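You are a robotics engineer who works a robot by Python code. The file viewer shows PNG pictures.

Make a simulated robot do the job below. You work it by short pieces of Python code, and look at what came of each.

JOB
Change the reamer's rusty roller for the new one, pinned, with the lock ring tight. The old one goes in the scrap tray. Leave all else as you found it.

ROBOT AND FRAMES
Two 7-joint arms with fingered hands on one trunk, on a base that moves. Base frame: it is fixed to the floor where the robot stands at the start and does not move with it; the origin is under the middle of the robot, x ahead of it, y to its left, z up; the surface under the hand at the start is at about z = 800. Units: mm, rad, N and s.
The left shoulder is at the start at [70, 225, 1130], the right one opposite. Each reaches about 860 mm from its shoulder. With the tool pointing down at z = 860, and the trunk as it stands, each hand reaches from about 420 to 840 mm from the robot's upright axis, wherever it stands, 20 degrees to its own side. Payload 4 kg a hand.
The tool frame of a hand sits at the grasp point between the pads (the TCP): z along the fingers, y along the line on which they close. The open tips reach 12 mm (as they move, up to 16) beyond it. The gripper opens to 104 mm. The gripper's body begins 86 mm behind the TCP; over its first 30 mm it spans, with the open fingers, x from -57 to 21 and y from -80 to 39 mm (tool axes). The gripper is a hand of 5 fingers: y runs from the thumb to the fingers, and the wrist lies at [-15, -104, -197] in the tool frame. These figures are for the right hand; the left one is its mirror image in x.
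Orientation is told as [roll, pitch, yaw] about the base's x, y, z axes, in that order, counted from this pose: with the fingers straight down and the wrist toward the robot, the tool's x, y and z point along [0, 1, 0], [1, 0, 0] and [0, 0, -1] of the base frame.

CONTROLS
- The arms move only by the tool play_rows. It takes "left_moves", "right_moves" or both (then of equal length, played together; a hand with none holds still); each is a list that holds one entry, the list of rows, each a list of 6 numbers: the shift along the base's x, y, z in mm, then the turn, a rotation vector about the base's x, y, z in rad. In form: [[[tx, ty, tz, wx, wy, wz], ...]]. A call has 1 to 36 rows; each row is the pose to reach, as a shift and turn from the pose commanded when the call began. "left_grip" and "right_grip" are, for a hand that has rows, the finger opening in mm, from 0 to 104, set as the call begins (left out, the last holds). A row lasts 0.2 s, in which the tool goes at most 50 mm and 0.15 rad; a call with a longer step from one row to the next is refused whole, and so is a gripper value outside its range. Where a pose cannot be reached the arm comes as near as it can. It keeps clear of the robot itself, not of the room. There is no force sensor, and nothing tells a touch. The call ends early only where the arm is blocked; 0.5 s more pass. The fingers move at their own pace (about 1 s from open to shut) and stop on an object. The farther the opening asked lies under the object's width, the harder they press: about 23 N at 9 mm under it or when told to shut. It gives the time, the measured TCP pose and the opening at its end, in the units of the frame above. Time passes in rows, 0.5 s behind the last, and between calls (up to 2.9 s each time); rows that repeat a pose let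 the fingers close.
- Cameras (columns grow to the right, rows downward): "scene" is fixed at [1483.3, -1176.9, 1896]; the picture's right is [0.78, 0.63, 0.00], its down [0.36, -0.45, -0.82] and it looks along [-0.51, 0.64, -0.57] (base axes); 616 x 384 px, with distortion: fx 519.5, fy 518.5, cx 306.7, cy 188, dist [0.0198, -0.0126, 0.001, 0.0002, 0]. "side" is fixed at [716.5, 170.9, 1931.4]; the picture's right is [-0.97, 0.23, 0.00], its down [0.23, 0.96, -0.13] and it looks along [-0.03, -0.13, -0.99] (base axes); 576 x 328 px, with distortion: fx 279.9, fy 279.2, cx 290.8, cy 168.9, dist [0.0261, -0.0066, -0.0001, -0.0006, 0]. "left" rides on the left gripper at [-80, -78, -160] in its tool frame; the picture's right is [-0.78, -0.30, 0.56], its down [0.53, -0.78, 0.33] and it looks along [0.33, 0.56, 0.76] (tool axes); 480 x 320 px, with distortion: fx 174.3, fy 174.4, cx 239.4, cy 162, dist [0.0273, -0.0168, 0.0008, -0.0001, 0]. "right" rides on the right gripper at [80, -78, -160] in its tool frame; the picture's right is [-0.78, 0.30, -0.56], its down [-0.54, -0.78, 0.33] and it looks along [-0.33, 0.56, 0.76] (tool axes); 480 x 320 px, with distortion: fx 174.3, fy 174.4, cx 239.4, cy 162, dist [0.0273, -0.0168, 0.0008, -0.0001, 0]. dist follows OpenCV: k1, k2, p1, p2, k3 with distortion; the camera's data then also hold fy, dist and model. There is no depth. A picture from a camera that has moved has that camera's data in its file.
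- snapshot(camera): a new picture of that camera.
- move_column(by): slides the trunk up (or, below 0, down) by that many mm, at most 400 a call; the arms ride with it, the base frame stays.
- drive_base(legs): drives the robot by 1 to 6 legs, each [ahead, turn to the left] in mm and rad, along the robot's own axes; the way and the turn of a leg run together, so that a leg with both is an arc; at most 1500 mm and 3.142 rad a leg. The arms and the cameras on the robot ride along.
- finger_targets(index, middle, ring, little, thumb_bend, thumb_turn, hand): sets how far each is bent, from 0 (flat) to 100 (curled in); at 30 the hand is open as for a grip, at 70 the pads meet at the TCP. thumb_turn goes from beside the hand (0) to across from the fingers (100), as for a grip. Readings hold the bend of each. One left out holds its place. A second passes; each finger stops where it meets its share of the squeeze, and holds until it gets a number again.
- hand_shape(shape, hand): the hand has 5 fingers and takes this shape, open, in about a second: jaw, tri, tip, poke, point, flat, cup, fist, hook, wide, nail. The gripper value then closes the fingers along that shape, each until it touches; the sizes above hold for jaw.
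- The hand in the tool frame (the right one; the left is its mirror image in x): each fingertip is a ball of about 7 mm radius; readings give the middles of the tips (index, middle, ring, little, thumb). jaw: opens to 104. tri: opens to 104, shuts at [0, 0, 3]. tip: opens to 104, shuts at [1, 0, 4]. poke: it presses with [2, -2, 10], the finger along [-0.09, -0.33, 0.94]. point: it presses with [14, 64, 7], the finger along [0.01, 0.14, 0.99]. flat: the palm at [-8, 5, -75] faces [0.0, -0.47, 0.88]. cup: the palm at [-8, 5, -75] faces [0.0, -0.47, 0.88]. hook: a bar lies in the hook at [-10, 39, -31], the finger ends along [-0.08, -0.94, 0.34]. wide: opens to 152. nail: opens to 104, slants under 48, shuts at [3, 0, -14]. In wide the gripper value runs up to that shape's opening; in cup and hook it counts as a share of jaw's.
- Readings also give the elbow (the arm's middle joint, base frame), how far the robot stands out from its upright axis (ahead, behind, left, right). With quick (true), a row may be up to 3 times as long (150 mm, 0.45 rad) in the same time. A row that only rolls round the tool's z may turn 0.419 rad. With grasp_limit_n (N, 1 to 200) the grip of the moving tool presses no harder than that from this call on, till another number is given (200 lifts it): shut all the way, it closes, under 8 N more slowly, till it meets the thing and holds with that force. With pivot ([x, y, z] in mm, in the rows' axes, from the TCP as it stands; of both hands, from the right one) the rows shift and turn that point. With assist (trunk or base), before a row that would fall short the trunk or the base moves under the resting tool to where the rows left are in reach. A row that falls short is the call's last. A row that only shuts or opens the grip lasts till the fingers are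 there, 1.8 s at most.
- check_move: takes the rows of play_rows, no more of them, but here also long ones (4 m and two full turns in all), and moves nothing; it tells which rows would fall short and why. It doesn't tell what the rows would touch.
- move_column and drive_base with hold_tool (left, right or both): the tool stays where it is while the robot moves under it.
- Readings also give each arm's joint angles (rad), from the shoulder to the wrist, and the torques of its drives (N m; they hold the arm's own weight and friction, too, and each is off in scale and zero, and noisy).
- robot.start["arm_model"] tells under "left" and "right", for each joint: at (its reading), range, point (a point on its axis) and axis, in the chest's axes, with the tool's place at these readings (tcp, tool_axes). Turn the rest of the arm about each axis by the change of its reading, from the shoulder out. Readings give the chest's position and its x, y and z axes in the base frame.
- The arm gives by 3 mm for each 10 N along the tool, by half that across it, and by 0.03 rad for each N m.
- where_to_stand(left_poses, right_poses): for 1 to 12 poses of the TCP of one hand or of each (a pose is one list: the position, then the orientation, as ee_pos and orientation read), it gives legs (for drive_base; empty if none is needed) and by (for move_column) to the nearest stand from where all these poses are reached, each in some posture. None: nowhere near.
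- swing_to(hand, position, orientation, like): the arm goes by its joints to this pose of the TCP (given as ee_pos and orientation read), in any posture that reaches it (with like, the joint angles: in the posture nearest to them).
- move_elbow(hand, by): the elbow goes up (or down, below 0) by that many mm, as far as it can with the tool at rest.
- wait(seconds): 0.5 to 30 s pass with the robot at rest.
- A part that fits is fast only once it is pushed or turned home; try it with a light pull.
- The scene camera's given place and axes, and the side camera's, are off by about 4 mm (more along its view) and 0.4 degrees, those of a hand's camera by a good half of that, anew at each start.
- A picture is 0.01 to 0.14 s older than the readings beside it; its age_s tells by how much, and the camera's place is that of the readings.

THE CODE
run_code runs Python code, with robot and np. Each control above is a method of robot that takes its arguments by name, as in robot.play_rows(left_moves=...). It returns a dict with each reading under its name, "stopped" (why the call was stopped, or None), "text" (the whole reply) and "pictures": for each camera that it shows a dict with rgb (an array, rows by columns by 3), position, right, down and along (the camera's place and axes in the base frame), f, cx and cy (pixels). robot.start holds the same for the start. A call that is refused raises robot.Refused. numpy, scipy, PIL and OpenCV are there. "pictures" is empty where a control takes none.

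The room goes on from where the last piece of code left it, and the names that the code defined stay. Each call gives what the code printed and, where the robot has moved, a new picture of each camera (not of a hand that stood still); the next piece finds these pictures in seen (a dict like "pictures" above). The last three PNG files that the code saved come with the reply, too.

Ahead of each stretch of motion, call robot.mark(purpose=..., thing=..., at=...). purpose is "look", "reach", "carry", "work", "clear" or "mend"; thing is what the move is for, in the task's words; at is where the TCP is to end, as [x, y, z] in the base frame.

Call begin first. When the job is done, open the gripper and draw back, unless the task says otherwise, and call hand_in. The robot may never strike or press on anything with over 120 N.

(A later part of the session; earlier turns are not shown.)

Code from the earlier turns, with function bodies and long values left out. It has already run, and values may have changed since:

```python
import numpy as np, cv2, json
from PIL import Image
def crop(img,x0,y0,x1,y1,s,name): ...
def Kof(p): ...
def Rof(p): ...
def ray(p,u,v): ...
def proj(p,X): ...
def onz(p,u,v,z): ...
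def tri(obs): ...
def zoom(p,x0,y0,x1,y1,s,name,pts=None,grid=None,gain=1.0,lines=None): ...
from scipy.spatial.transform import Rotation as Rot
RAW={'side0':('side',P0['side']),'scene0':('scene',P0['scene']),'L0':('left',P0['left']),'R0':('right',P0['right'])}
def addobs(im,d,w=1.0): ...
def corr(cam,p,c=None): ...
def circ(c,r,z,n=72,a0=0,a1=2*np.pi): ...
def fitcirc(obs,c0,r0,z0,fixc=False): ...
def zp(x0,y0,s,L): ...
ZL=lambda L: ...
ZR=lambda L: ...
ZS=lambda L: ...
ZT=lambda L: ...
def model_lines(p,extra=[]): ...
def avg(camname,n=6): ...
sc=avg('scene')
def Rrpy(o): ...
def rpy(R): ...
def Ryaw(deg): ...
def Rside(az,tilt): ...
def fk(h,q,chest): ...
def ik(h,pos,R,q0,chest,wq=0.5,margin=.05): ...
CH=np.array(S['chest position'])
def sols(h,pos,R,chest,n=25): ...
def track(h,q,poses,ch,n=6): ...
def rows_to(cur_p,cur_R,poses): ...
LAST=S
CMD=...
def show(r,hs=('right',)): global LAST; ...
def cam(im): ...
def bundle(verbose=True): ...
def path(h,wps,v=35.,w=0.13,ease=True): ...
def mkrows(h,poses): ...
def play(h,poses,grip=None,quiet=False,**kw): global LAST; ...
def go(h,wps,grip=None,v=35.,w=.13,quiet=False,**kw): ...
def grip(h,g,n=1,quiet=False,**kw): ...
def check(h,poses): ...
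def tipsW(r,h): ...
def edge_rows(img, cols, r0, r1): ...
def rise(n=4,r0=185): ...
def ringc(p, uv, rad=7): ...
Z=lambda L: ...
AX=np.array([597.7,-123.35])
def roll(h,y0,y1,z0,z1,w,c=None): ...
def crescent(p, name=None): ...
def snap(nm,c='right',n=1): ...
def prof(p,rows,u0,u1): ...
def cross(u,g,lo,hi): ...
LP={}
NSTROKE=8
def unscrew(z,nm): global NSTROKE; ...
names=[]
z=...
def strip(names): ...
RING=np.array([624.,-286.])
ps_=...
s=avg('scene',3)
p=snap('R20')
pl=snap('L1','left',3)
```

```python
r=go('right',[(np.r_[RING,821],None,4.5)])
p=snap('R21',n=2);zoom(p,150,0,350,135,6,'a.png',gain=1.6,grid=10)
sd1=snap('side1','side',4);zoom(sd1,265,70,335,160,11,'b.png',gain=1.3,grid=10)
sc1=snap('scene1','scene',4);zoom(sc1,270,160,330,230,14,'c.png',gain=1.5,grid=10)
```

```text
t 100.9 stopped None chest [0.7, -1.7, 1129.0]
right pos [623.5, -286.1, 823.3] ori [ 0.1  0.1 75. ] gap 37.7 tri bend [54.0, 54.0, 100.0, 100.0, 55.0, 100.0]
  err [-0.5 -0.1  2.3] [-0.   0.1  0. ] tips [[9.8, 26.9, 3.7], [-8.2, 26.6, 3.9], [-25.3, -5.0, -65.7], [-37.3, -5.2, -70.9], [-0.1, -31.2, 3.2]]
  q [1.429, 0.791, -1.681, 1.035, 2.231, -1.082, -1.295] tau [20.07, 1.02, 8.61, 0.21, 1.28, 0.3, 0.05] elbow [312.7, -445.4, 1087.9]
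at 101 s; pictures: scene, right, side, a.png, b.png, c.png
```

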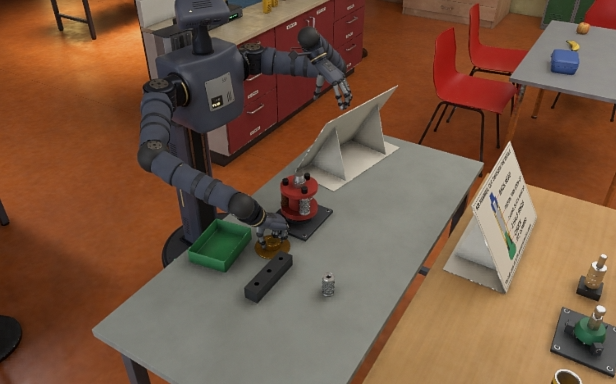

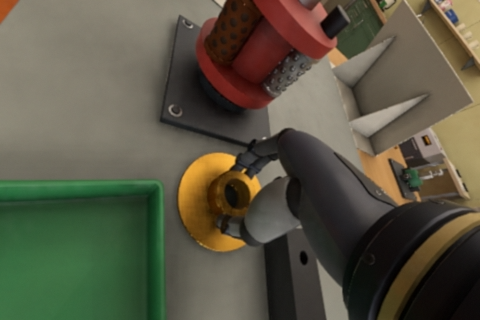

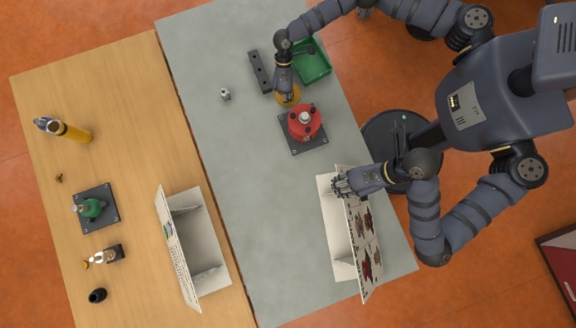

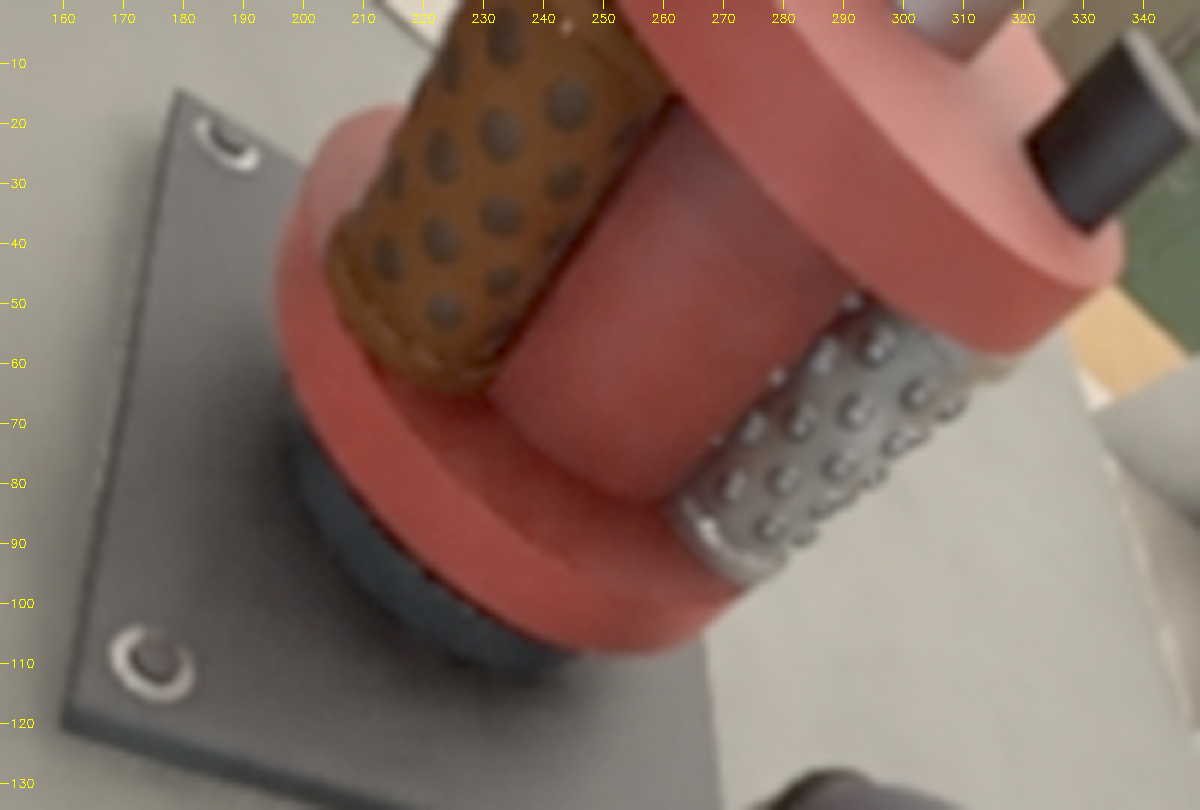

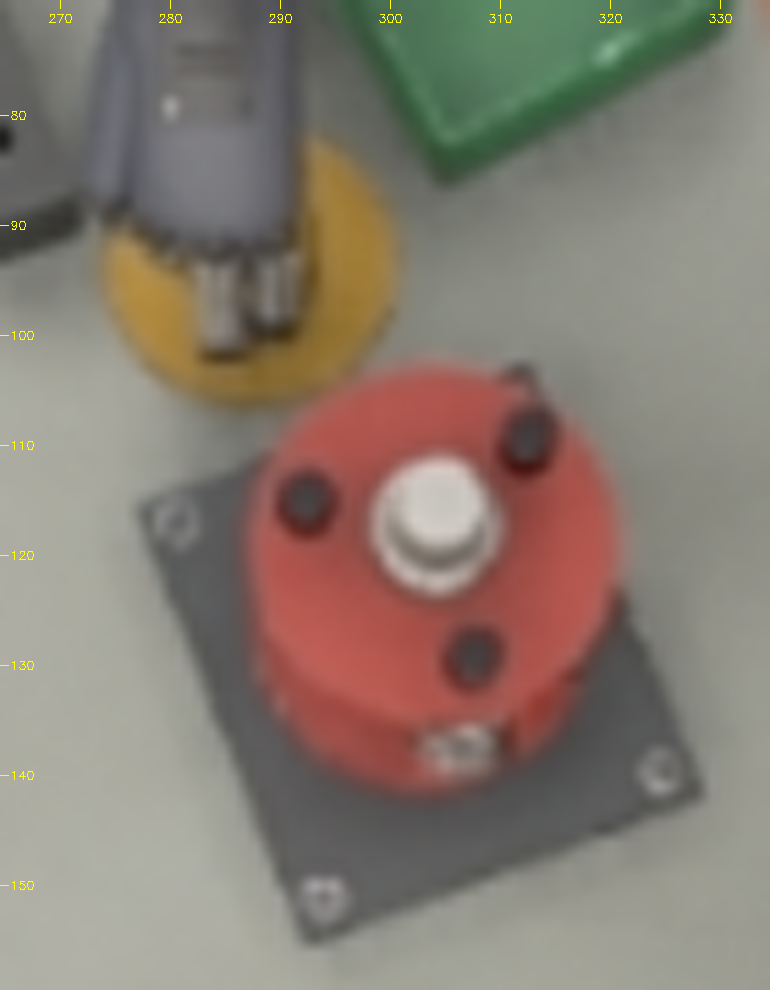

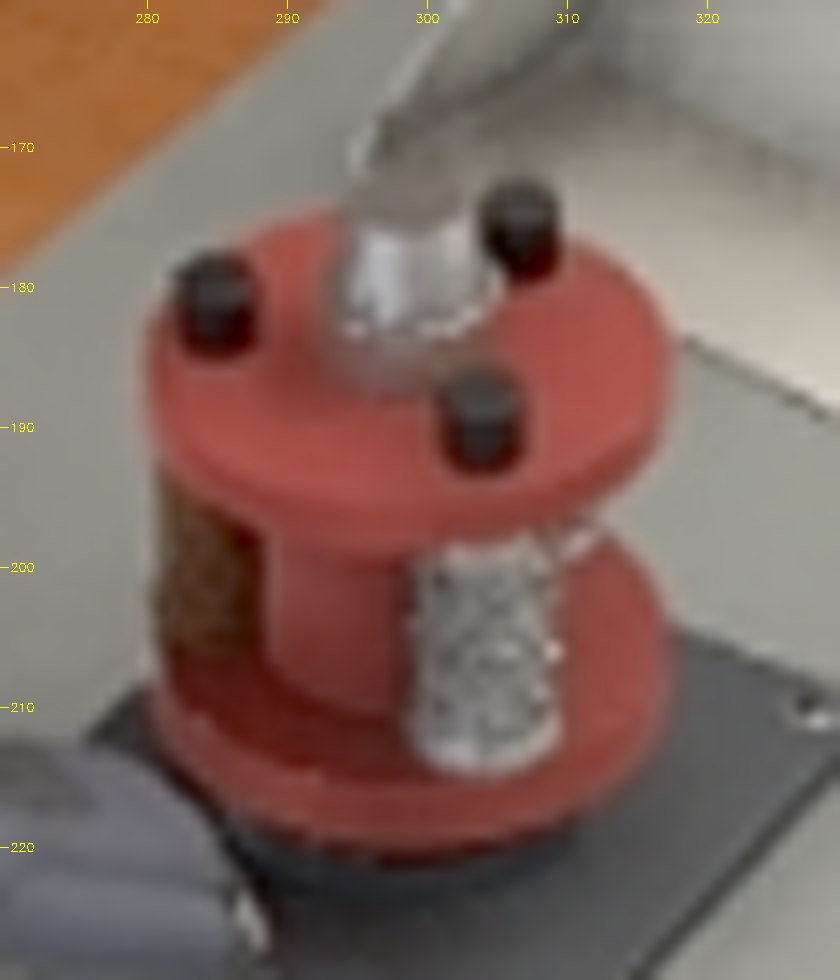

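```python
addobs('L1',dict(zip(['p1','p2','p3','stud','B','C','D'],zp(340,40,7,[(777,393),(459,213),(305,491),(528,290),(33,686),(376,969),(913,619)]))))
addobs('side1',dict(zip(['p1','p2','p3','stud'],zp(265,70,11,[(530,432),(307,497),(474,652),(441,497)]))),.7)
addobs('scene1',dict(zip(['p1','p2','p3'],zp(270,160,14,[(216,278),(482,395),(520,203)]))),.7)
addobs('R21',dict(zip(['C','D'],zp(150,0,6,[(227,143),(153,663)]))))
addobs('R21',dict(h3=(303.7,257.5)),.4)
addobs('R20',dict(zip(['D','h3'],zp(100,60,4,[(291,222),(780,786)]))))
PT=bundle()
for k in ('p1','p2','p3'):
    d=PT[k][:2]-AX;print(k,np.hypot(*d).round(1),np.degrees(np.arctan2(d[1],d[0])).round(1))
print(np.mean([PT[k] for k in ('p1','p2','p3')],0))
p=cam('R21');P1=PT['p1'][:2];P2=PT['p2'][:2]
L=[circ(AX,62,z) for z in (941,923,858,840)]+[circ(P1,16,z) for z in (859,920)]+[circ(P2,16,z) for z in (859,920)]+[circ(P2,9,z) for z in (941,957)]+[circ(AX,29,858)]
zoom(p,150,0,350,135,6,'a.png',gain=1.6,grid=10,lines=[proj(p,l) for l in L])
p=cam('L1');L=[circ(AX,62,z) for z in (941,923,858,840)]+[circ(P1,9,z) for z in (941,957)]+[circ(AX,15,981),circ(AX,20,957),circ(AX,20,941)]
zoom(p,340,40,480,190,7,'b.png',gain=1.3,grid=10,lines=[proj(p,l) for l in L])
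```

```text
A [ 674.6 -191.   810.7] [0.5 0.5 1.7]
B [654.1 -38.6 811.9] [0.5 0.5 1.8]
C [521.6 -56.  811.7] [0.4 0.5 1.5]
D [ 541.2 -208.6  811.9] [0.4 0.4 1.4]
h1 [ 723.4 -460.9  838.7] [0.8 0.9 1.7]
h2 [ 715.4 -401.   838.3] [0.8 0.8 1.7]
h3 [ 707.8 -341.8  838.2] [0.7 0.6 1.5]
nr [ 876.3 -331.2  861.3] [0.8 0.9 1.6]
p1 [ 560.8 -147.1  955.1] [0.6 0.8 1.7]
p2 [ 637.1 -144.1  954.6] [0.8 0.8 1.7]
p3 [596.1 -79.8 955.7] [0.8 0.7 1.8]
stud [ 597.5 -123.4  980.4] [0.3 0.3 1.3]
scene [-0.5088  1.1154  0.3857  0.0047  0.0035  0.0035]
side [-0.2901  1.2498 -0.1419  0.0028  0.0005 -0.0006]
left [-0.0193 -0.0201 -3.7009  0.0027 -0.0029  0.0005]
right [ 0.8686  1.7268  2.034   0.0037 -0.0022 -0.0004]
rms 0.11 [('L1', 'stud', array([-0.1, -0.4])), ('L1', 'B', array([0.1, 0.3])), ('scene0', 'stud', array([-0.2,  0.3])), ('R1', 'stud', array([-0.1, -0.3]))]
p1 43.9 -147.2
p2 44.5 -27.8
p3 43.6 92.1
[ 597.99807438 -123.65536863  955.14667462]
at 101 s; pictures: a.png, b.png
```

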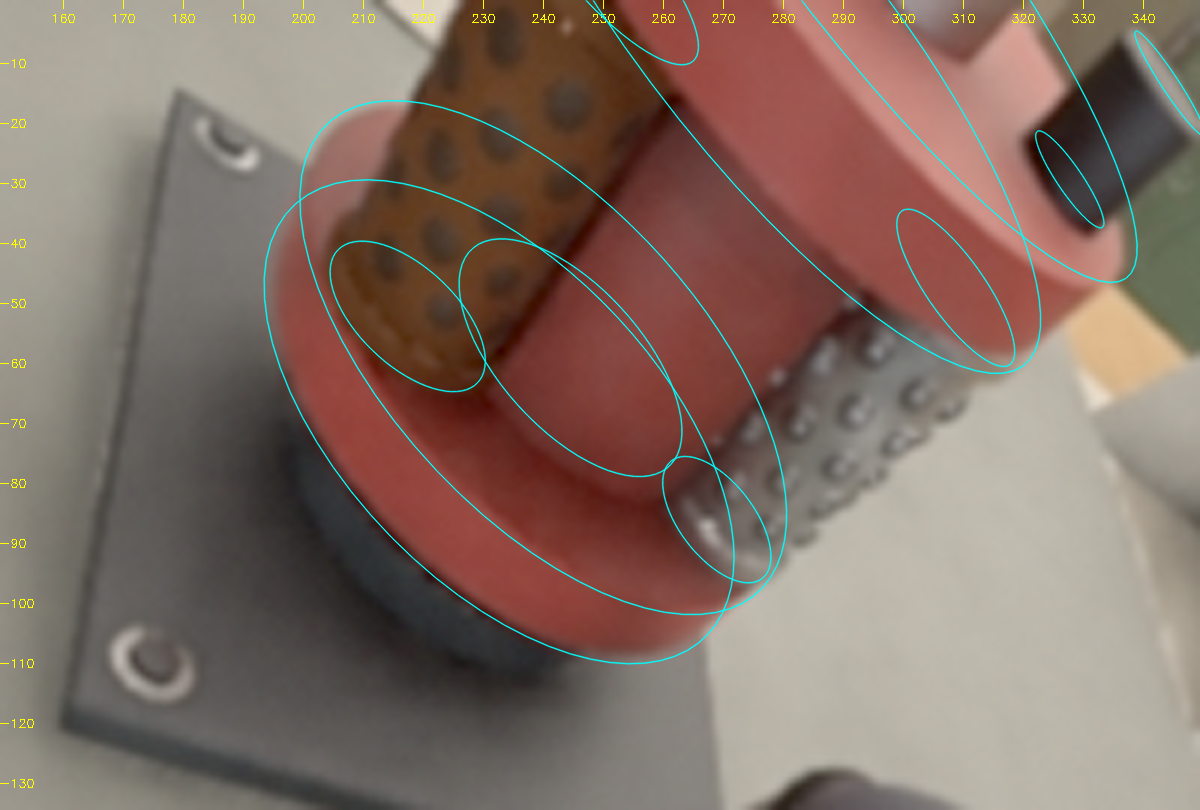

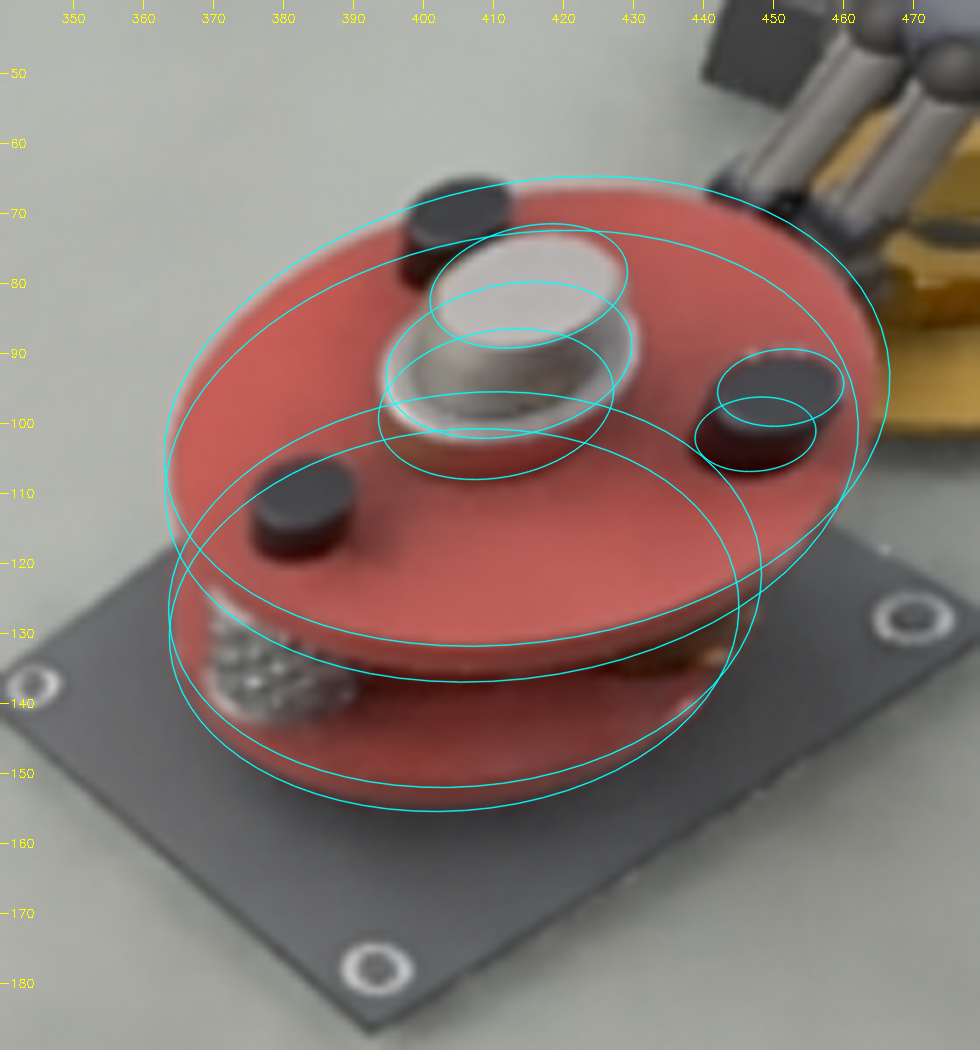

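```python
Z=lambda L:zp(150,0,6,L);ZL1=lambda L:zp(340,40,7,L);ZS1=lambda L:zp(270,160,14,L)
print('up top',fitcirc({'R21':Z([(850,80),(950,190),(1075,283),(1122,240),(1060,90)]),'L1':ZL1([(600,188),(170,440),(878,380),(300,262),(480,645),(750,565)])},AX,60,940,True))
print('up bot',fitcirc({'R21':Z([(680,95),(790,222),(880,305),(995,357)]),'L1':ZL1([(470,672),(300,640),(700,622)])},AX,60,922,True))
print('lo top',fitcirc({'R21':Z([(385,105),(305,170),(440,450),(520,530),(650,600)]),'L1':ZL1([(450,782),(690,705),(175,620)])},AX,60,858,True))
print('lo bot',fitcirc({'R21':Z([(274,290),(320,440),(430,570),(620,655)]),'L1':ZL1([(450,803),(280,768),(600,775)])},AX,60,840,True))
print('core',fitcirc({'R21':Z([(490,400),(540,455),(600,492),(650,500)]),'scene1':ZS1([(275,665),(320,700),(390,715)])},AX,30,858,True))
print('stud',fitcirc({'L1':ZL1([(550,232),(625,280),(435,305),(500,347),(470,252)])},AX,15,981,True))
p=cam('R20')
zoom(p,160,0,350,135,6,'a.png',gain=1.8,grid=10)
p=cam('scene0');q=cam('side0')
NR=PT['nr'][:2]
zoom(corr('scene',sc),315,262,342,303,20,'b.png',gain=1.2,lines=[proj(p,circ(NR,16,z)) for z in (800,861.3)]+[proj(p,circ(NR,5,861.3))])
```

```text
up top (array([ 597.7, -123.4,   60.7,  939.2]), array([-0.5, -0.1,  0.3,  0.1, -0.9, -0.2,  0.2,  0.1,  1. ,  0.1, -0.6,  0. ,  0. ]))
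up bot (array([ 597.7, -123.4,   60.1,  924.1]), array([-0.2, -0. ,  0.4, -0.2, -0.1, -0.4,  0.6,  0. ,  0. ]))
lo top (array([ 597.7, -123.4,   60.8,  859.4]), array([-0.8,  1. , -1. , -0.2,  0.1,  0.1,  0.7, -0.2,  0. ,  0. ]))
lo bot (array([ 597.7, -123.4,   59.6,  838.8]), array([ 0. ,  0.1,  0.2, -0.3, -0.2, -0.6,  0.8,  0. ,  0. ]))
core (array([ 597.7, -123.4,   33.9,  856.8]), array([-0.3,  0.2,  0.2, -0.1,  0.1, -0. , -0.2,  0. ,  0. ]))
stud (array([ 597.7, -123.4,   14.3,  980.1]), array([-0.3,  0.5, -0.2, -0.2,  0. ,  0. ,  0. ]))
at 101 s; pictures: a.png, b.png
```

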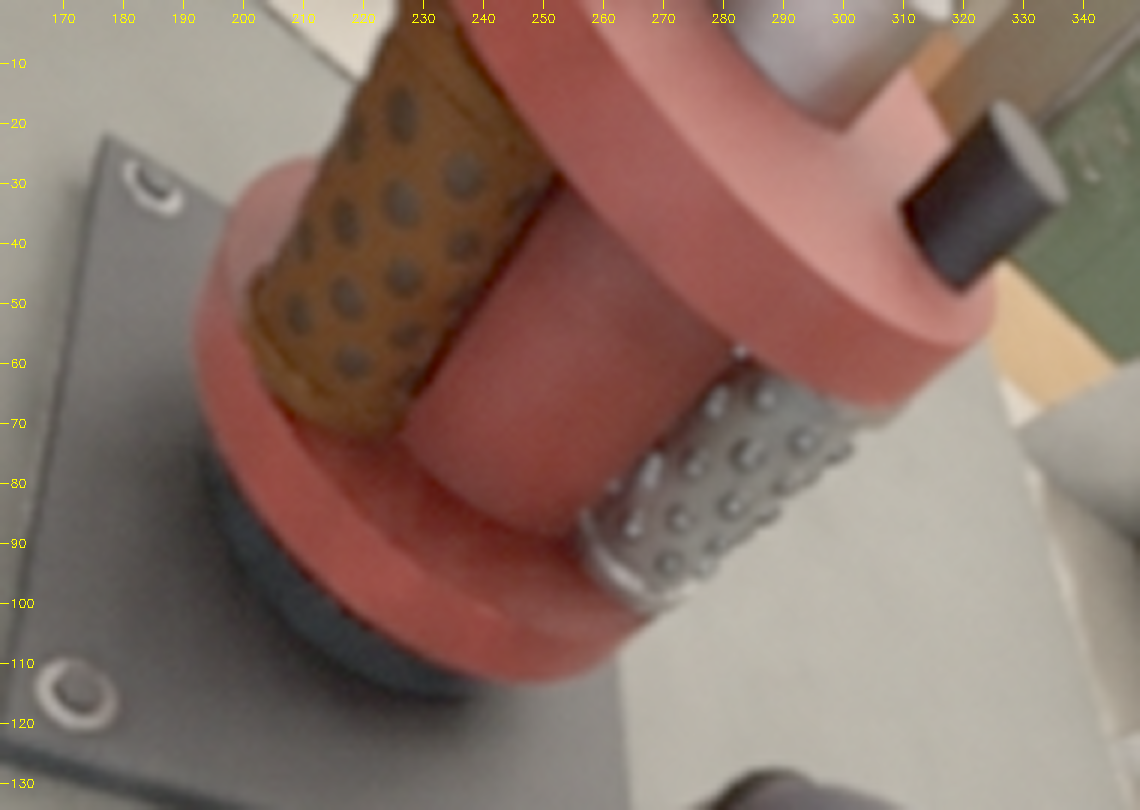

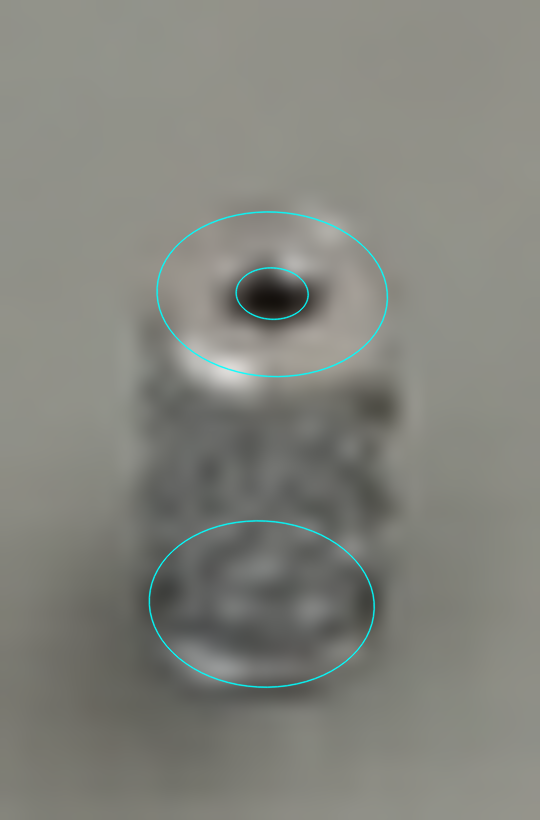

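```python
AX=np.array([597.7,-123.4]);AZ=32.4
UR=np.array([np.cos(np.radians(AZ)),np.sin(np.radians(AZ))])   # toward the axis
P1=AX-44*UR;print(P1)
def hand_spheres(gap,h='right'):
    g=gap/2+7
    L=[(9,g,4,8),(-9,g,4,8),(9,g*.6+28,-25,11),(-9,g*.6+28,-25,11),(5,25,-75,16),(-20,25,-75,16),(-42,20,-75,16),(-15,-10,-100,40),(-15,-50,-135,42),(-15,-104,-197,52),(0,-g,3,8),(0,-g*.6-25,-35,14),(0,-55,-80,26),(80,-78,-160,32),(35,-78,-165,30),(-30,-5,-60,18),(-42,25,-52,14)]
    L=np.array(L,float)
    if h=='left':L[:,0]*=-1
    return L
def dcyl(X,c,r,z0,z1):
    a=np.hypot(X[:,0]-c[0],X[:,1]-c[1])-r;b=np.maximum(z0-X[:,2],X[:,2]-z1)
    return np.hypot(np.maximum(a,0),np.maximum(b,0))+np.minimum(np.maximum(a,b),0)
def dbox(X,c,Rb,hs):
    q=np.abs((X-c)@Rb)-hs;return np.linalg.norm(np.maximum(q,0),axis=1)+np.minimum(q.max(1),0)
Rz=lambda d:Rot.from_euler('z',d,degrees=True).as_matrix()
TRAY=np.array([508.6,-396.])
cu=np.array([147,-9,262.]);cu/=np.linalg.norm(cu);cv_=np.array([25,414,0.]);cv_/=np.linalg.norm(cv_);cn=np.cross(cv_,cu);cn/=np.linalg.norm(cn);cu=np.cross(cn,cv_)
def env(X):
    return {'up':dcyl(X,AX,61,924,940),'lo':dcyl(X,AX,61,800,859.5),'core':dcyl(X,AX,34,800,940),'stud':np.minimum(dcyl(X,AX,20,940,956),dcyl(X,AX,15,940,981)),
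    'pins':np.minimum(dcyl(X,PT['p2'],9,940,956),dcyl(X,PT['p3'],9,940,956)),'rollers':np.minimum(dcyl(X,PT['p2'],18,860,922),dcyl(X,PT['p3'],18,860,922)),
    'table':dbox(X,np.array([730,0,780.]),Rz(7.5),np.array([365,800,20])),'tray':dbox(X,np.r_[TRAY,821],Rz(16.5),np.array([64,84,21])),
    'rack':dbox(X,np.array([715.4,-401,819]),Rz(7.5),np.array([21,85,20])),'ring':np.minimum(dcyl(X,RING,56,800,805),dcyl(X,RING,26,800,829)),
    'card':dbox(X,np.array([493,288,934.]),np.c_[cn,cv_,cu],np.array([3,210,152])),'newr':dcyl(X,PT['nr'],18,800,862)}
def spheres(h,q,ch,gap):
    p,R,pts,_=fk(h,q,ch);L=hand_spheres(gap,h);X=p+L[:,:3]@R.T;rad=list(L[:,3]);nm=['h%d'%i for i in range(len(L))]
    A=[pts[3]+(pts[5]-pts[3])*s for s in np.linspace(0,.85,6)]+[pts[1]+(pts[3]-pts[1])*s for s in (.5,.75)]
    return np.vstack([X,A]),np.array(rad+[62,55,52,50,48,46,60,60]),nm+['elbow']+['fore']*5+['upper']*2
def sim(h,poses,gap,q=None,ch=None,skip=(),every=1,other=None):
    q=np.array(LAST[h+'_joint angles']) if q is None else q;ch=np.array(LAST['chest position']) if ch is None else ch
    for i,(p,R) in enumerate(poses):
        q,e=ik(h,p,R,q,ch,margin=.03)
        X,rad,nm=spheres(h,q,ch,gap);E=env(X)
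        d=sorted([((E[k]-rad).min().round(),k,nm[np.argmin(E[k]-rad)]) for k in E if k not in skip])[:2]
        o=''
        if other is not None:
            D=np.linalg.norm(X[:,None]-other[0][None],axis=2)-rad[:,None]-other[1][None];a,b=np.unravel_index(D.argmin(),D.shape);o=(D.min().round(),nm[a],other[2][b])
        if i%every==0 or i==len(poses)-1 or e>1 or d[0][0]<8: print(i,p.round(),'q',q.round(2),'e',round(e,1),'elb',fk(h,q,ch)[2][3].round(),[(float(a),b,c) for a,b,c in d],o)
    return q
TILT=32;RS=Rside(AZ,TILT)
def tcp_for(c,zc,R): return np.r_[c,zc]-R@[0,0,4]
DZ=-55
pre=tcp_for(P1-52*UR,890.5,RS)
Rmid=Rot.from_rotvec(Rot.from_matrix(RS@Ryaw(75).T).as_rotvec()*.5).as_matrix()@Ryaw(75)
pr=path('right',[(np.r_[RING,823],None),(np.r_[RING,860],None),([600,-290,920],Ryaw(62)),([545,-255,955],Rmid),(pre-[0,0,DZ],RS)])
qr=sim('right',pr,60,every=2)
pl_=path('left',[([535,0,1115],Ryaw(-22)),([555,-125,1090],Ryaw(-50)),(np.r_[P1,1065],Ryaw(AZ-90))])
ql=sim('left',pl_,60,every=2,other=spheres('right',qr,CH,60))
ch2=CH+[0,0,DZ]
print('after column');sv={k:list(v) for k,v in CMD.items()}
CMD['left']=[np.r_[P1,1065+DZ],Ryaw(AZ-90)];CMD['right']=[pre,RS]
ql2=sim('left',path('left',[(np.r_[P1,952.5],None),(np.r_[P1,1038],None)]),30,q=ql,ch=ch2,other=spheres('right',qr,ch2,60))
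NR=PT['nr'][:2];RN=Rside(27,TILT)
pr2=path('right',[(tcp_for(P1,890.5,RS),RS),(pre,RS),([500,-280,905],RS),(np.r_[TRAY,890],Rside(20,45)),([650,-380,915],RN),([810,-365,870],RN),(tcp_for(NR,831,RN),RN)])
sim('right',pr2,50,q=qr,ch=ch2,other=spheres('left',ql2,ch2,20))
CMD.update(sv)
```

```text
[ 314. -447. 1092.] [(3.0, 'ring', 'h10'), (11.0, 'table', 'h1')] 
1 [ 624. -286.  842.] q [ 1.46  0.8  -1.68  1.06  2.22 -1.1  -1.26] e 0.0 elb [ 313. -450. 1101.] [(7.0, 'ring', 'h10'), (29.0, 'table', 'h1')] 
2 [ 624. -286.  860.] q [ 1.5   0.81 -1.68  1.08  2.22 -1.12 -1.24] e 0.0 elb [ 311. -452. 1109.] [(22.0, 'ring', 'h0'), (48.0, 'table', 'h1')] 
4 [ 600. -290.  920.] q [ 1.65  0.98 -1.73  1.38  2.1  -1.01 -0.84] e 0.0 elb [ 271. -489. 1142.] [(48.0, 'up', 'h2'), (72.0, 'tray', 'h10')] 
6 [ 586. -281.  929.] q [ 1.64  1.09 -1.73  1.52  2.12 -0.85 -0.63] e 0.0 elb [ 240. -510. 1138.] [(50.0, 'up', 'h2'), (72.0, 'tray', 'h10')] 
8 [ 572. -272.  938.] q [ 1.64  1.2  -1.76  1.68  2.08 -0.66 -0.39] e 0.0 elb [ 208. -527. 1136.] [(51.0, 'up', 'h0'), (76.0, 'tray', 'h10')] 
10 [ 559. -264.  946.] q [ 1.67  1.3  -1.82  1.84  1.94 -0.46 -0.05] e 0.0 elb [ 178. -539. 1135.] [(51.0, 'up', 'h0'), (77.0, 'core', 'h0')] 
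12 [ 545. -255.  955.] q [ 1.67  1.38 -1.85  2.    1.45 -0.31  0.6 ] e 0.0 elb [ 151. -547. 1132.] [(56.0, 'up', 'h0'), (81.0, 'core', 'h0')] 
14 [ 539. -239.  954.] q [ 1.42  1.4  -1.64  2.14  0.65 -0.39  1.54] e 0.0 elb [ 145. -549. 1117.] [(50.0, 'up', 'h0'), (75.0, 'core', 'h0')] 
16 [ 533. -224.  952.] q [ 1.27  1.37 -1.54  2.27  0.26 -0.64  2.08] e 0.0 elb [ 153. -546. 1105.] [(45.0, 'up', 'h0'), (69.0, 'core', 'h0')] 
18 [ 526. -208.  951.] q [ 1.2   1.28 -1.5   2.36  0.11 -0.95  2.38] e 0.0 elb [ 176. -537. 1089.] [(40.0, 'up', 'h0'), (65.0, 'core', 'h0')] 
20 [ 520. -192.  949.] q [ 1.14  1.15 -1.48  2.42  0.06 -1.28  2.6 ] e 0.0 elb [ 211. -519. 1067.] [(35.0, 'up', 'h0'), (61.0, 'core', 'h0')] 
22 [ 514. -177.  948.] q [ 1.1   0.97 -1.45  2.44  0.06 -1.61  2.77] e 0.0 elb [ 252. -488. 1039.] [(32.0, 'up', 'h0'), (58.0, 'core', 'h0')] 
0 [ 524.  101. 1114.] q [ 1.48  0.48 -0.84  1.89  1.04 -1.97  0.97] e 0.0 elb [ 370.  362. 1115.] [(35.0, 'card', 'h0'), (216.0, 'pins', 'h0')] (np.float64(195.0), 'h13', 'h13')
2 [ 532.   34. 1115.] q [ 1.5   0.34 -0.89  1.78  1.04 -1.88  0.87] e 0.0 elb [ 387.  318. 1120.] [(54.0, 'card', 'h1'), (171.0, 'pins', 'h0')] (np.float64(161.0), 'h13', 'h13')
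4 [ 540.  -31. 1109.] q [ 1.51  0.21 -0.92  1.64  1.05 -1.75  0.7 ] e 0.0 elb [ 397.  275. 1121.] [(97.0, 'card', 'h10'), (129.0, 'stud', 'h0')] (np.float64(132.0), 'h13', 'h13')
6 [ 550.  -94. 1096.] q [ 1.51  0.07 -0.94  1.46  1.09 -1.61  0.46] e 0.0 elb [ 401.  232. 1119.] [(103.0, 'card', 'elbow'), (103.0, 'stud', 'h1')] (np.float64(108.0), 'h13', 'h13')
8 [ 558. -136. 1078.] q [ 1.49 -0.02 -0.96  1.31  1.13 -1.51  0.24] e 0.0 elb [ 400.  200. 1114.] [(87.0, 'stud', 'h1'), (99.0, 'card', 'elbow')] (np.float64(87.0), 'h13', 'h13')
9 [ 561. -147. 1065.] q [ 1.47 -0.05 -0.96  1.26  1.14 -1.47  0.16] e 0.0 elb [ 399.  192. 1108.] [(80.0, 'stud', 'h1'), (96.0, 'card', 'fore')] (np.float64(76.0), 'h13', 'h13')
after column
0 [ 561. -147.  981.] q [ 1.41 -0.03 -0.99  1.3   1.11 -1.44  0.16] e 0.0 elb [ 398.  198. 1035.] [(18.0, 'stud', 'h1'), (29.0, 'up', 'h1')] (np.float64(52.0), 'h13', 'h13')
1 [ 561. -147.  952.] q [ 1.36 -0.02 -1.02  1.32  1.08 -1.4   0.17] e 0.0 elb [ 396.  203. 1018.] [(1.0, 'up', 'h1'), (3.0, 'core', 'h1')] (np.float64(30.0), 'h13', 'h13')
2 [ 561. -147.  981.] q [ 1.41 -0.03 -0.99  1.3   1.11 -1.44  0.17] e 0.0 elb [ 398.  198. 1035.] [(18.0, 'stud', 'h1'), (29.0, 'up', 'h0')] (np.float64(52.0), 'h13', 'h13')
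3 [ 561. -147. 1010.] q [ 1.47 -0.05 -0.97  1.26  1.14 -1.47  0.16] e 0.0 elb [ 399.  193. 1054.] [(28.0, 'stud', 'h1'), (57.0, 'up', 'h0')] (np.float64(76.0), 'h13', 'h13')
4 [ 561. -147. 1038.] q [ 1.53 -0.07 -0.94  1.22  1.17 -1.5   0.15] e 0.0 elb [ 399.  187. 1073.] [(51.0, 'stud', 'h1'), (77.0, 'card', 'fore')] (np.float64(101.0), 'h13', 'h13')
0 [ 536. -163.  893.] q [ 1.11  0.91 -1.44  2.36  0.08 -1.6   2.76] e 0.0 elb [ 269. -473.  982.] [(20.0, 'up', 'h0'), (23.0, 'lo', 'h1')] (np.float64(86.0), 'h13', 'h12')
1 [ 558. -149.  893.] q [ 1.13  0.84 -1.43  2.28  0.09 -1.59  2.75] e 0.0 elb [ 285. -457.  979.] [(9.0, 'core', 'h0'), (10.0, 'up', 'h2')] (np.float64(63.0), 'h13', 'h11')
2 [ 536. -163.  893.] q [ 1.11  0.91 -1.44  2.36  0.08 -1.6   2.76] e 0.0 elb [ 269. -473.  982.] [(20.0, 'up', 'h0'), (23.0, 'lo', 'h1')] (np.float64(86.0), 'h13', 'h12')
3 [ 514. -177.  893.] q [ 1.09  0.98 -1.45  2.44  0.05 -1.61  2.78] e 0.0 elb [ 251. -487.  986.] [(36.0, 'up', 'h0'), (42.0, 'lo', 'h1')] (np.float64(103.0), 'h13', 'h13')
4 [ 509. -211.  897.] q [ 1.09  1.12 -1.44  2.47  0.07 -1.49  2.78] e 0.0 elb [ 215. -514. 1004.] [(55.0, 'tray', 'h16'), (57.0, 'up', 'h10')] (np.float64(112.0), 'h13', 'h13')
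5 [ 505. -246.  901.] q [ 1.09  1.27 -1.43  2.48  0.09 -1.36  2.78] e 0.0 elb [ 177. -534. 1024.] [(40.0, 'tray', 'h16'), (78.0, 'up', 'h10')] (np.float64(127.0), 'h13', 'h13')
6 [ 500. -280.  905.] q [ 1.09  1.41 -1.42  2.48  0.11 -1.22  2.77] e 0.0 elb [ 137. -548. 1045.] [(41.0, 'tray', 'h16'), (83.0, 'table', 'h16')] (np.float64(147.0), 'h13', 'h13')
7 [ 502. -309.  901.] q [ 1.11  1.45 -1.41  2.45  0.2  -1.21  2.72] e 0.0 elb [ 125. -551. 1053.] [(41.0, 'tray', 'h16'), (83.0, 'table', 'h16')] (np.float64(156.0), 'h13', 'h13')
8 [ 504. -338.  898.] q [ 1.13  1.49 -1.4   2.41  0.28 -1.22  2.67] e 0.0 elb [ 115. -552. 1059.] [(38.0, 'tray', 'h1'), (80.0, 'table', 'h1')] (np.float64(165.0), 'h13', 'h2')
9 [ 506. -367.  894.] q [ 1.15  1.51 -1.39  2.37  0.36 -1.22  2.61] e 0.0 elb [ 108. -554. 1063.] [(34.0, 'tray', 'h1'), (76.0, 'table', 'h1')] (np.float64(167.0), 'h13', 'h2')
10 [ 509. -396.  890.] q [ 1.16  1.53 -1.37  2.31  0.43 -1.24  2.55] e 0.0 elb [ 103. -554. 1066.] [(31.0, 'tray', 'h1'), (73.0, 'table', 'h1')] (np.float64(171.0), 'h13', 'h2')
11 [ 537. -393.  895.] q [ 1.17  1.48 -1.37  2.24  0.42 -1.18  2.54] e 0.0 elb [ 119. -552. 1060.] [(36.0, 'tray', 'h1'), (78.0, 'table', 'h1')] (np.float64(160.0), 'h13', 'h2')
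12 [ 565. -390.  900.] q [ 1.18  1.42 -1.36  2.16  0.4  -1.12  2.54] e 0.0 elb [ 136. -549. 1054.] [(40.0, 'tray', 'h1'), (82.0, 'table', 'h1')] (np.float64(150.0), 'h13', 'h2')
13 [ 593. -386.  905.] q [ 1.18  1.37 -1.35  2.07  0.38 -1.06  2.54] e 0.0 elb [ 152. -544. 1048.] [(47.0, 'tray', 'h16'), (85.0, 'ring', 'h10')] (np.float64(141.0), 'h13', 'h2')
14 [ 622. -383.  910.] q [ 1.19  1.31 -1.34  1.99  0.36 -0.99  2.54] e 0.0 elb [ 169. -539. 1041.] [(49.0, 'tray', 'h16'), (79.0, 'rack', 'h1')] (np.float64(135.0), 'h13', 'h2')
15 [ 650. -380.  915.] q [ 1.19  1.25 -1.34  1.89  0.34 -0.92  2.54] e 0.0 elb [ 186. -533. 1035.] [(53.0, 'tray', 'h16'), (65.0, 'rack', 'h1')] (np.float64(131.0), 'h13', 'h2')
16 [ 682. -377.  906.] q [ 1.2   1.16 -1.34  1.77  0.34 -0.89  2.52] e 0.0 elb [ 212. -520. 1026.] [(49.0, 'rack', 'h1'), (57.0, 'tray', 'h6')] (np.float64(123.0), 'h13', 'h2')
17 [ 714. -374.  897.] q [ 1.21  1.07 -1.35  1.63  0.34 -0.85  2.49] e 0.0 elb [ 237. -505. 1018.] [(40.0, 'rack', 'h1'), (66.0, 'tray', 'h7')] (np.float64(122.0), 'h13', 'h2')
18 [ 746. -371.  888.] q [ 1.22  0.97 -1.36  1.48  0.34 -0.8   2.46] e 0.0 elb [ 262. -487. 1012.] [(27.0, 'rack', 'h16'), (66.0, 'table', 'h16')] (np.float64(127.0), 'h13', 'h2')
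19 [ 778. -368.  879.] q [ 1.24  0.87 -1.37  1.32  0.36 -0.74  2.43] e 0.0 elb [ 287. -466. 1006.] [(18.0, 'rack', 'h16'), (57.0, 'table', 'h16')] (np.float64(131.0), 'h9', 'h2')
20 [ 810. -365.  870.] q [ 1.26  0.77 -1.38  1.13  0.38 -0.66  2.39] e 0.0 elb [ 311. -440. 1002.] [(19.0, 'rack', 'h16'), (48.0, 'table', 'h16')] (np.float64(136.0), 'h9', 'h2')
21 [ 831. -354.  858.] q [ 1.26  0.67 -1.38  0.99  0.37 -0.61  2.38] e 0.0 elb [ 330. -415.  997.] [(18.0, 'rack', 'h6'), (27.0, 'newr', 'h0')] (np.float64(138.0), 'h9', 'h2')
22 [ 852. -343.  845.] q [ 1.26  0.56 -1.39  0.82  0.38 -0.55  2.35] e 0.0 elb [ 348. -385.  992.] [(11.0, 'newr', 'h0'), (16.0, 'rack', 'h7')] (np.float64(138.0), 'fore', 'h2')
23 [ 873. -333.  833.] q [ 1.28  0.43 -1.4   0.58  0.43 -0.45  2.3 ] e 0.0 elb [ 367. -344.  990.] [(6.0, 'newr', 'h10'), (11.0, 'table', 'h16')] (np.float64(126.0), 'fore', 'h2')
at 101 s; pictures: none, as the robot has not moved
```

```python
def smooth(poses,start,k=2):
    # round the corners of a row list a little; the ends stay
    P=[start]+list(poses)
    for _ in range(k):
        Q=[P[0]]
        for i in range(1,len(P)-1):
            p=(P[i-1][0]+2*P[i][0]+P[i+1][0])/4
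            rv=(Rot.from_matrix(P[i-1][1]@P[i][1].T).as_rotvec()+Rot.from_matrix(P[i+1][1]@P[i][1].T).as_rotvec())/4
            Q.append((p,Rot.from_rotvec(rv).as_matrix()@P[i][1]))
        P=Q+[P[-1]]
    return P[1:]
def resample(poses,start,n):
    P=[start]+list(poses);out=[]
    for s in np.linspace(0,len(P)-1,n+1)[1:]:
        i=min(int(s),len(P)-2);f=s-i
        rv=Rot.from_matrix(P[i+1][1]@P[i][1].T).as_rotvec()
        out.append((P[i][0]+(P[i+1][0]-P[i][0])*f,Rot.from_rotvec(rv*f).as_matrix()@P[i][1]))
    return out
pre=tcp_for(P1-50*UR,890.5,RS)
head=[(np.r_[RING,823],Ryaw(75))]*2+[(np.r_[RING,838],Ryaw(75))]
sv=list(CMD['right']);CMD['right']=list(head[-1])
body=smooth(path('right',[(np.r_[RING,868],Ryaw(72)),([575,-275,925],Ryaw(5)),(pre-[0,0,DZ],RS)],w=.135),head[-1])
CMD['right']=sv
pr=head+body;print(len(pr))
qr=sim('right',pr,64,every=2)
pl_=resample(smooth(path('left',[([535,0,1115],Ryaw(-22)),([555,-125,1092],Ryaw(-50)),(np.r_[P1,1065],Ryaw(AZ-90))]),tuple(CMD['left'])),tuple(CMD['left']),len(pr))
print(robot.check_move(right_moves=mkrows('right',pr),left_moves=mkrows('left',pl_))['text'])
Rt=Rot.from_euler('x',-28,degrees=True).as_matrix()@Ryaw(5)
up=np.array([0,0,-DZ])
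rest=[(tcp_for(P1,890.5,RS),RS),(pre,RS),([530,-270,905],Rside(25,40)),(np.r_[TRAY,890],Rt),(np.r_[TRAY,826],Rt),(np.r_[TRAY,900],Rt),([650,-380,915],RN),([810,-365,880],RN),(tcp_for(NR,831,RN),RN)]
check('right',pr+[(np.array(p,float)+up,R) for p,R in rest])
```

```text
24
0 [ 624. -286.  823.] q [ 1.43  0.79 -1.68  1.04  2.23 -1.08 -1.29] e 0.0 elb [ 314. -447. 1092.] [(5.0, 'ring', 'h10'), (11.0, 'table', 'h1')] 
1 [ 624. -286.  823.] q [ 1.43  0.79 -1.68  1.04  2.23 -1.08 -1.29] e 0.0 elb [ 314. -447. 1092.] [(5.0, 'ring', 'h10'), (11.0, 'table', 'h1')] 
2 [ 624. -286.  838.] q [ 1.46  0.8  -1.68  1.06  2.22 -1.09 -1.27] e 0.0 elb [ 313. -449. 1099.] [(6.0, 'ring', 'h10'), (26.0, 'table', 'h1')] 
4 [ 618. -285.  873.] q [ 1.55  0.89 -1.73  1.25  2.14 -0.98 -0.98] e 0.0 elb [ 292. -472. 1121.] [(34.0, 'ring', 'h1'), (46.0, 'tray', 'h10')] 
6 [ 608. -282.  887.] q [ 1.64  0.98 -1.82  1.46  1.96 -0.81 -0.56] e 0.0 elb [ 270. -490. 1139.] [(44.0, 'tray', 'h10'), (46.0, 'ring', 'h1')] 
8 [ 597. -280.  900.] q [ 1.74  1.04 -1.91  1.63  1.68 -0.73 -0.05] e 0.0 elb [ 253. -501. 1154.] [(49.0, 'tray', 'h10'), (53.0, 'up', 'h2')] 
10 [ 586. -277.  912.] q [ 1.8   1.06 -1.93  1.78  1.36 -0.8   0.48] e 0.0 elb [ 244. -506. 1163.] [(60.0, 'tray', 'h10'), (60.0, 'up', 'h2')] 
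12 [ 575. -272.  923.] q [ 1.82  1.08 -1.92  1.89  1.15 -0.92  0.9 ] e 0.0 elb [ 240. -508. 1166.] [(67.0, 'up', 'h2'), (73.0, 'tray', 'h10')] 
14 [ 564. -257.  929.] q [ 1.78  1.12 -1.88  2.02  0.97 -0.94  1.28] e 0.0 elb [ 228. -516. 1157.] [(59.0, 'up', 'h0'), (86.0, 'core', 'h0')] 
16 [ 553. -239.  933.] q [ 1.71  1.17 -1.84  2.14  0.75 -0.97  1.68] e 0.0 elb [ 217. -522. 1144.] [(49.0, 'up', 'h0'), (76.0, 'core', 'h0')] 
18 [ 543. -221.  937.] q [ 1.61  1.17 -1.79  2.26  0.52 -1.07  2.09] e 0.0 elb [ 217. -523. 1130.] [(40.0, 'up', 'h0'), (67.0, 'core', 'h0')] 
20 [ 532. -203.  941.] q [ 1.5   1.13 -1.76  2.35  0.32 -1.24  2.46] e 0.0 elb [ 229. -516. 1115.] [(34.0, 'up', 'h0'), (61.0, 'core', 'h0')] 
22 [ 521. -185.  946.] q [ 1.4   1.03 -1.73  2.41  0.17 -1.47  2.78] e 0.0 elb [ 254. -500. 1094.] [(31.0, 'up', 'h0'), (57.0, 'core', 'h0')] 
23 [ 515. -176.  948.] q [ 1.35  0.96 -1.71  2.43  0.11 -1.6   2.92] e 0.0 elb [ 269. -486. 1081.] [(31.0, 'up', 'h0'), (57.0, 'core', 'h0')] 
every row is in reach
left fingertips at the last pose, as now bent (base frame): [[586.0, -200.0, 1062.0], [601.0, -192.0, 1061.0], [616.0, -184.0, 1065.0], [627.0, -173.0, 1084.0], [528.0, -98.0, 1063.0]]
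right fingertips at the last pose, as now bent (base frame): [[537.0, -194.0, 953.0], [529.0, -199.0, 939.0], [454.0, -208.0, 961.0], [445.0, -214.0, 954.0], [502.0, -149.0, 946.0]]
every row is in reach
right fingertips at the last pose, as now bent (base frame): [[893.0, -353.0, 894.0], [885.0, -357.0, 879.0], [809.0, -360.0, 902.0], [800.0, -364.0, 894.0], [862.0, -305.0, 887.0]]
at 101 s; pictures: scene, side
```

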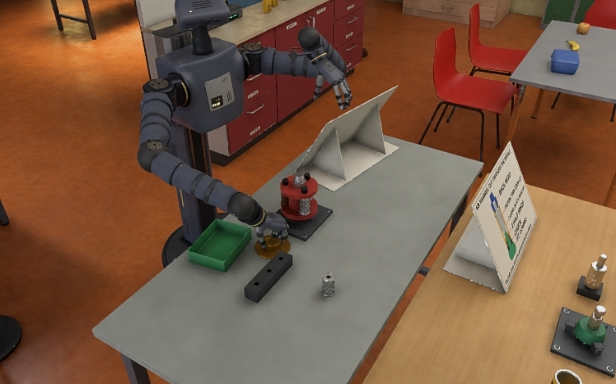

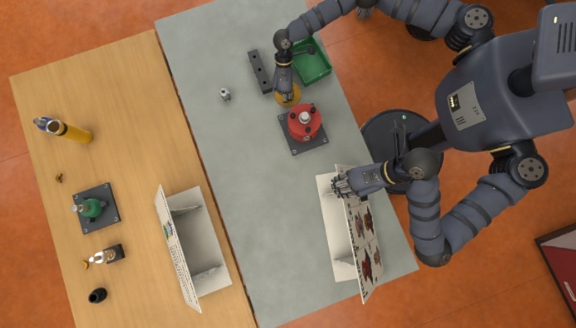

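```python
def play2(pl,pr,gl=None,gr=None,**kw):
    global LAST
    a=dict(left_moves=mkrows('left',pl),right_moves=mkrows('right',pr))
    if gl is not None:a['left_grip']=gl
    if gr is not None:a['right_grip']=gr
    r=robot.play_rows(**a,**kw)
    if r['stopped'] is None:
        CMD['left']=[pl[-1][0].copy(),pl[-1][1].copy()];CMD['right']=[pr[-1][0].copy(),pr[-1][1].copy()]
    else:print('!!',r['text'])
    show(r,('left','right'));return r
robot.mark(purpose='clear',thing='lock ring',at=[624,-286,856])
r=play('right',head+[(np.r_[RING,856],Ryaw(75))],grip=66,quiet=True)
robot.mark(purpose='reach',thing='pin of the rusty roller',at=[float(P1[0]),float(P1[1]),952.5])
r=robot.hand_shape(shape='tri',hand='left');LAST=r
body=smooth(path('right',[([575,-275,925],Ryaw(5)),(pre-[0,0,DZ],RS)],w=.135),tuple(CMD['right']))
pl_=resample(smooth(path('left',[([535,0,1115],Ryaw(-22)),([555,-125,1092],Ryaw(-50)),(np.r_[P1,1065],Ryaw(AZ-90))]),tuple(CMD['left'])),tuple(CMD['left']),len(body))
r=play2(pl_,body,gl=42)
```

```text
t 108.4 stopped None chest [1.1, -0.3, 1131.9]
left pos [560.4, -147.9, 1063.3] ori [  0.1   0.  -57.4] gap 43.0 tri bend [54.0, 54.0, 95.0, 96.0, 53.0, 100.0]
  err [-0.1 -0.9 -1.7] [ 0.1 -0.1  0.2] tips [[-9.1, 28.2, 3.6], [8.8, 27.7, 4.0], [24.9, -6.8, -54.5], [36.3, -7.7, -61.8], [0.3, -29.1, 3.0]]
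  q [1.571, 0.009, -1.138, 1.26, 1.295, -1.349, 0.206] tau [18.89, -0.41, 7.76, 1.83, 0.02, 0.64, 0.21] elbow [399.7, 212.0, 1138.4]
right pos [515.9, -175.8, 948.0] ori [ 58.2   0.1 -57.5] gap 68.8 tri bend [44.0, 44.0, 95.0, 96.0, 43.0, 99.0]
  err [ 0.4 -0.2  0.4] [ 0.2 -0.1  0.1] tips [[8.9, 39.9, 4.6], [-7.5, 40.0, 4.8], [-24.8, -7.0, -55.9], [-35.8, -7.8, -62.2], [1.3, -41.0, 3.6]]
  q [1.358, 0.969, -1.737, 2.424, 0.106, -1.585, 2.932] tau [10.68, 1.39, 5.97, 1.89, -1.13, -0.12, -0.14] elbow [268.5, -486.4, 1086.9]
at 108 s; pictures: scene, right, left, side
```

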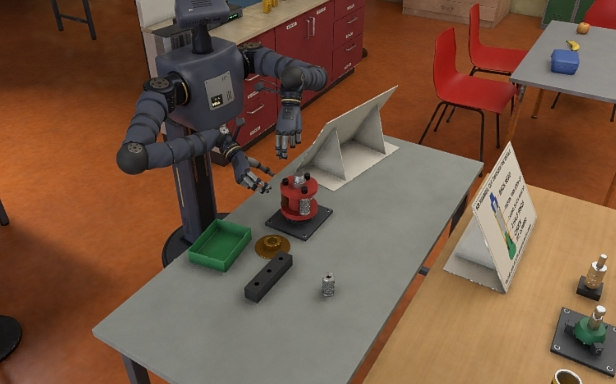

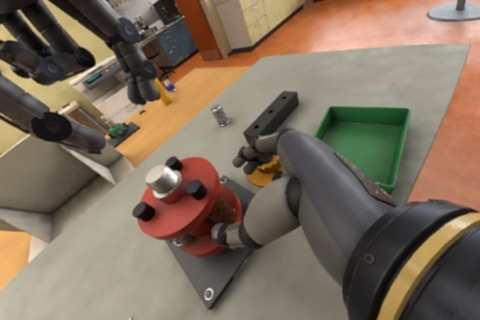

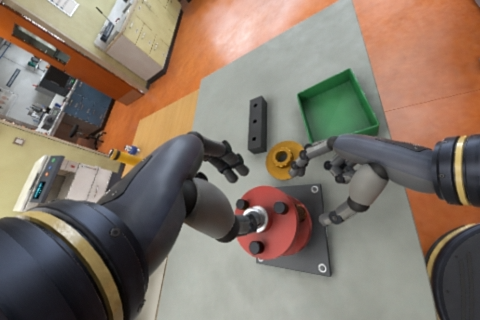

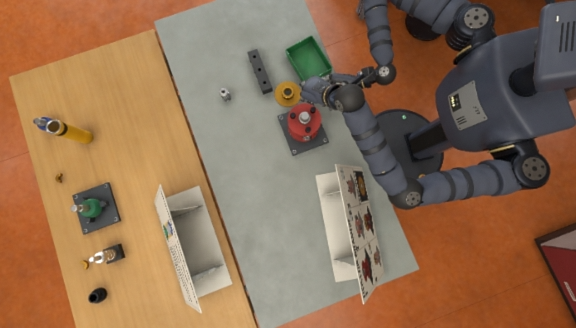

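```python
RAW['L2']=('left',seen['left']);RAW['R22']=('right',seen['right'])
errL=[np.array(LAST['left_ee_pos'])-CMD['left'][0]]
r=robot.move_column(by=DZ)
for h in CMD: CMD[h][0]=CMD[h][0]+[0,0,DZ]
show(r,('left','right'))
pl=snap('L3','left',3);p=snap('R23','right',3)
for nm in ('L2','L3'):
    q=cam(nm);zoom(q,225,165,355,295,8,nm+'.png',gain=1.5,grid=10,pts=proj(q,[PT[k] for k in ('p1','p2','p3','C','D','stud')]))
zoom(p,120,110,290,290,6,'c.png',gain=1.5,grid=10,pts=proj(p,[PT[k] for k in ('p1','p2','p3','C','D','stud')]))
```

```text
t 109.7 stopped None chest [-0.2, 0.9, 1074.4]
left pos [559.3, -148.3, 1010.0] ori [  0.1  -0.1 -57.4] gap 43.0 tri bend [54.0, 54.0, 95.0, 96.0, 53.0, 100.0]
  err [-1.2 -1.3  0. ] [-0.  -0.2  0.2] tips [[-9.1, 28.2, 3.6], [8.8, 27.7, 4.0], [24.9, -6.8, -54.5], [36.3, -7.7, -61.8], [0.3, -29.1, 3.0]]
  q [1.58, 0.009, -1.14, 1.258, 1.302, -1.349, 0.206] tau [18.79, 0.49, 7.18, 2.32, -0.12, 0.78, 0.23] elbow [397.8, 209.1, 1083.0]
right pos [515.4, -174.7, 893.2] ori [ 58.1   0.1 -57.6] gap 68.8 tri bend [44.0, 44.0, 95.0, 96.0, 43.0, 99.0]
  err [-0.1  0.9  0.6] [ 0.1 -0.1  0. ] tips [[8.9, 39.9, 4.6], [-7.5, 40.0, 4.8], [-24.8, -7.0, -55.9], [-35.8, -7.8, -62.2], [1.3, -41.0, 3.6]]
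  q [1.361, 0.969, -1.728, 2.428, 0.113, -1.588, 2.929] tau [10.65, 0.83, 5.55, 1.43, -1.12, -0.15, -0.07] elbow [266.8, -485.1, 1027.8]
at 110 s; pictures: scene, right, left, side, L2.png, L3.png, c.png
```

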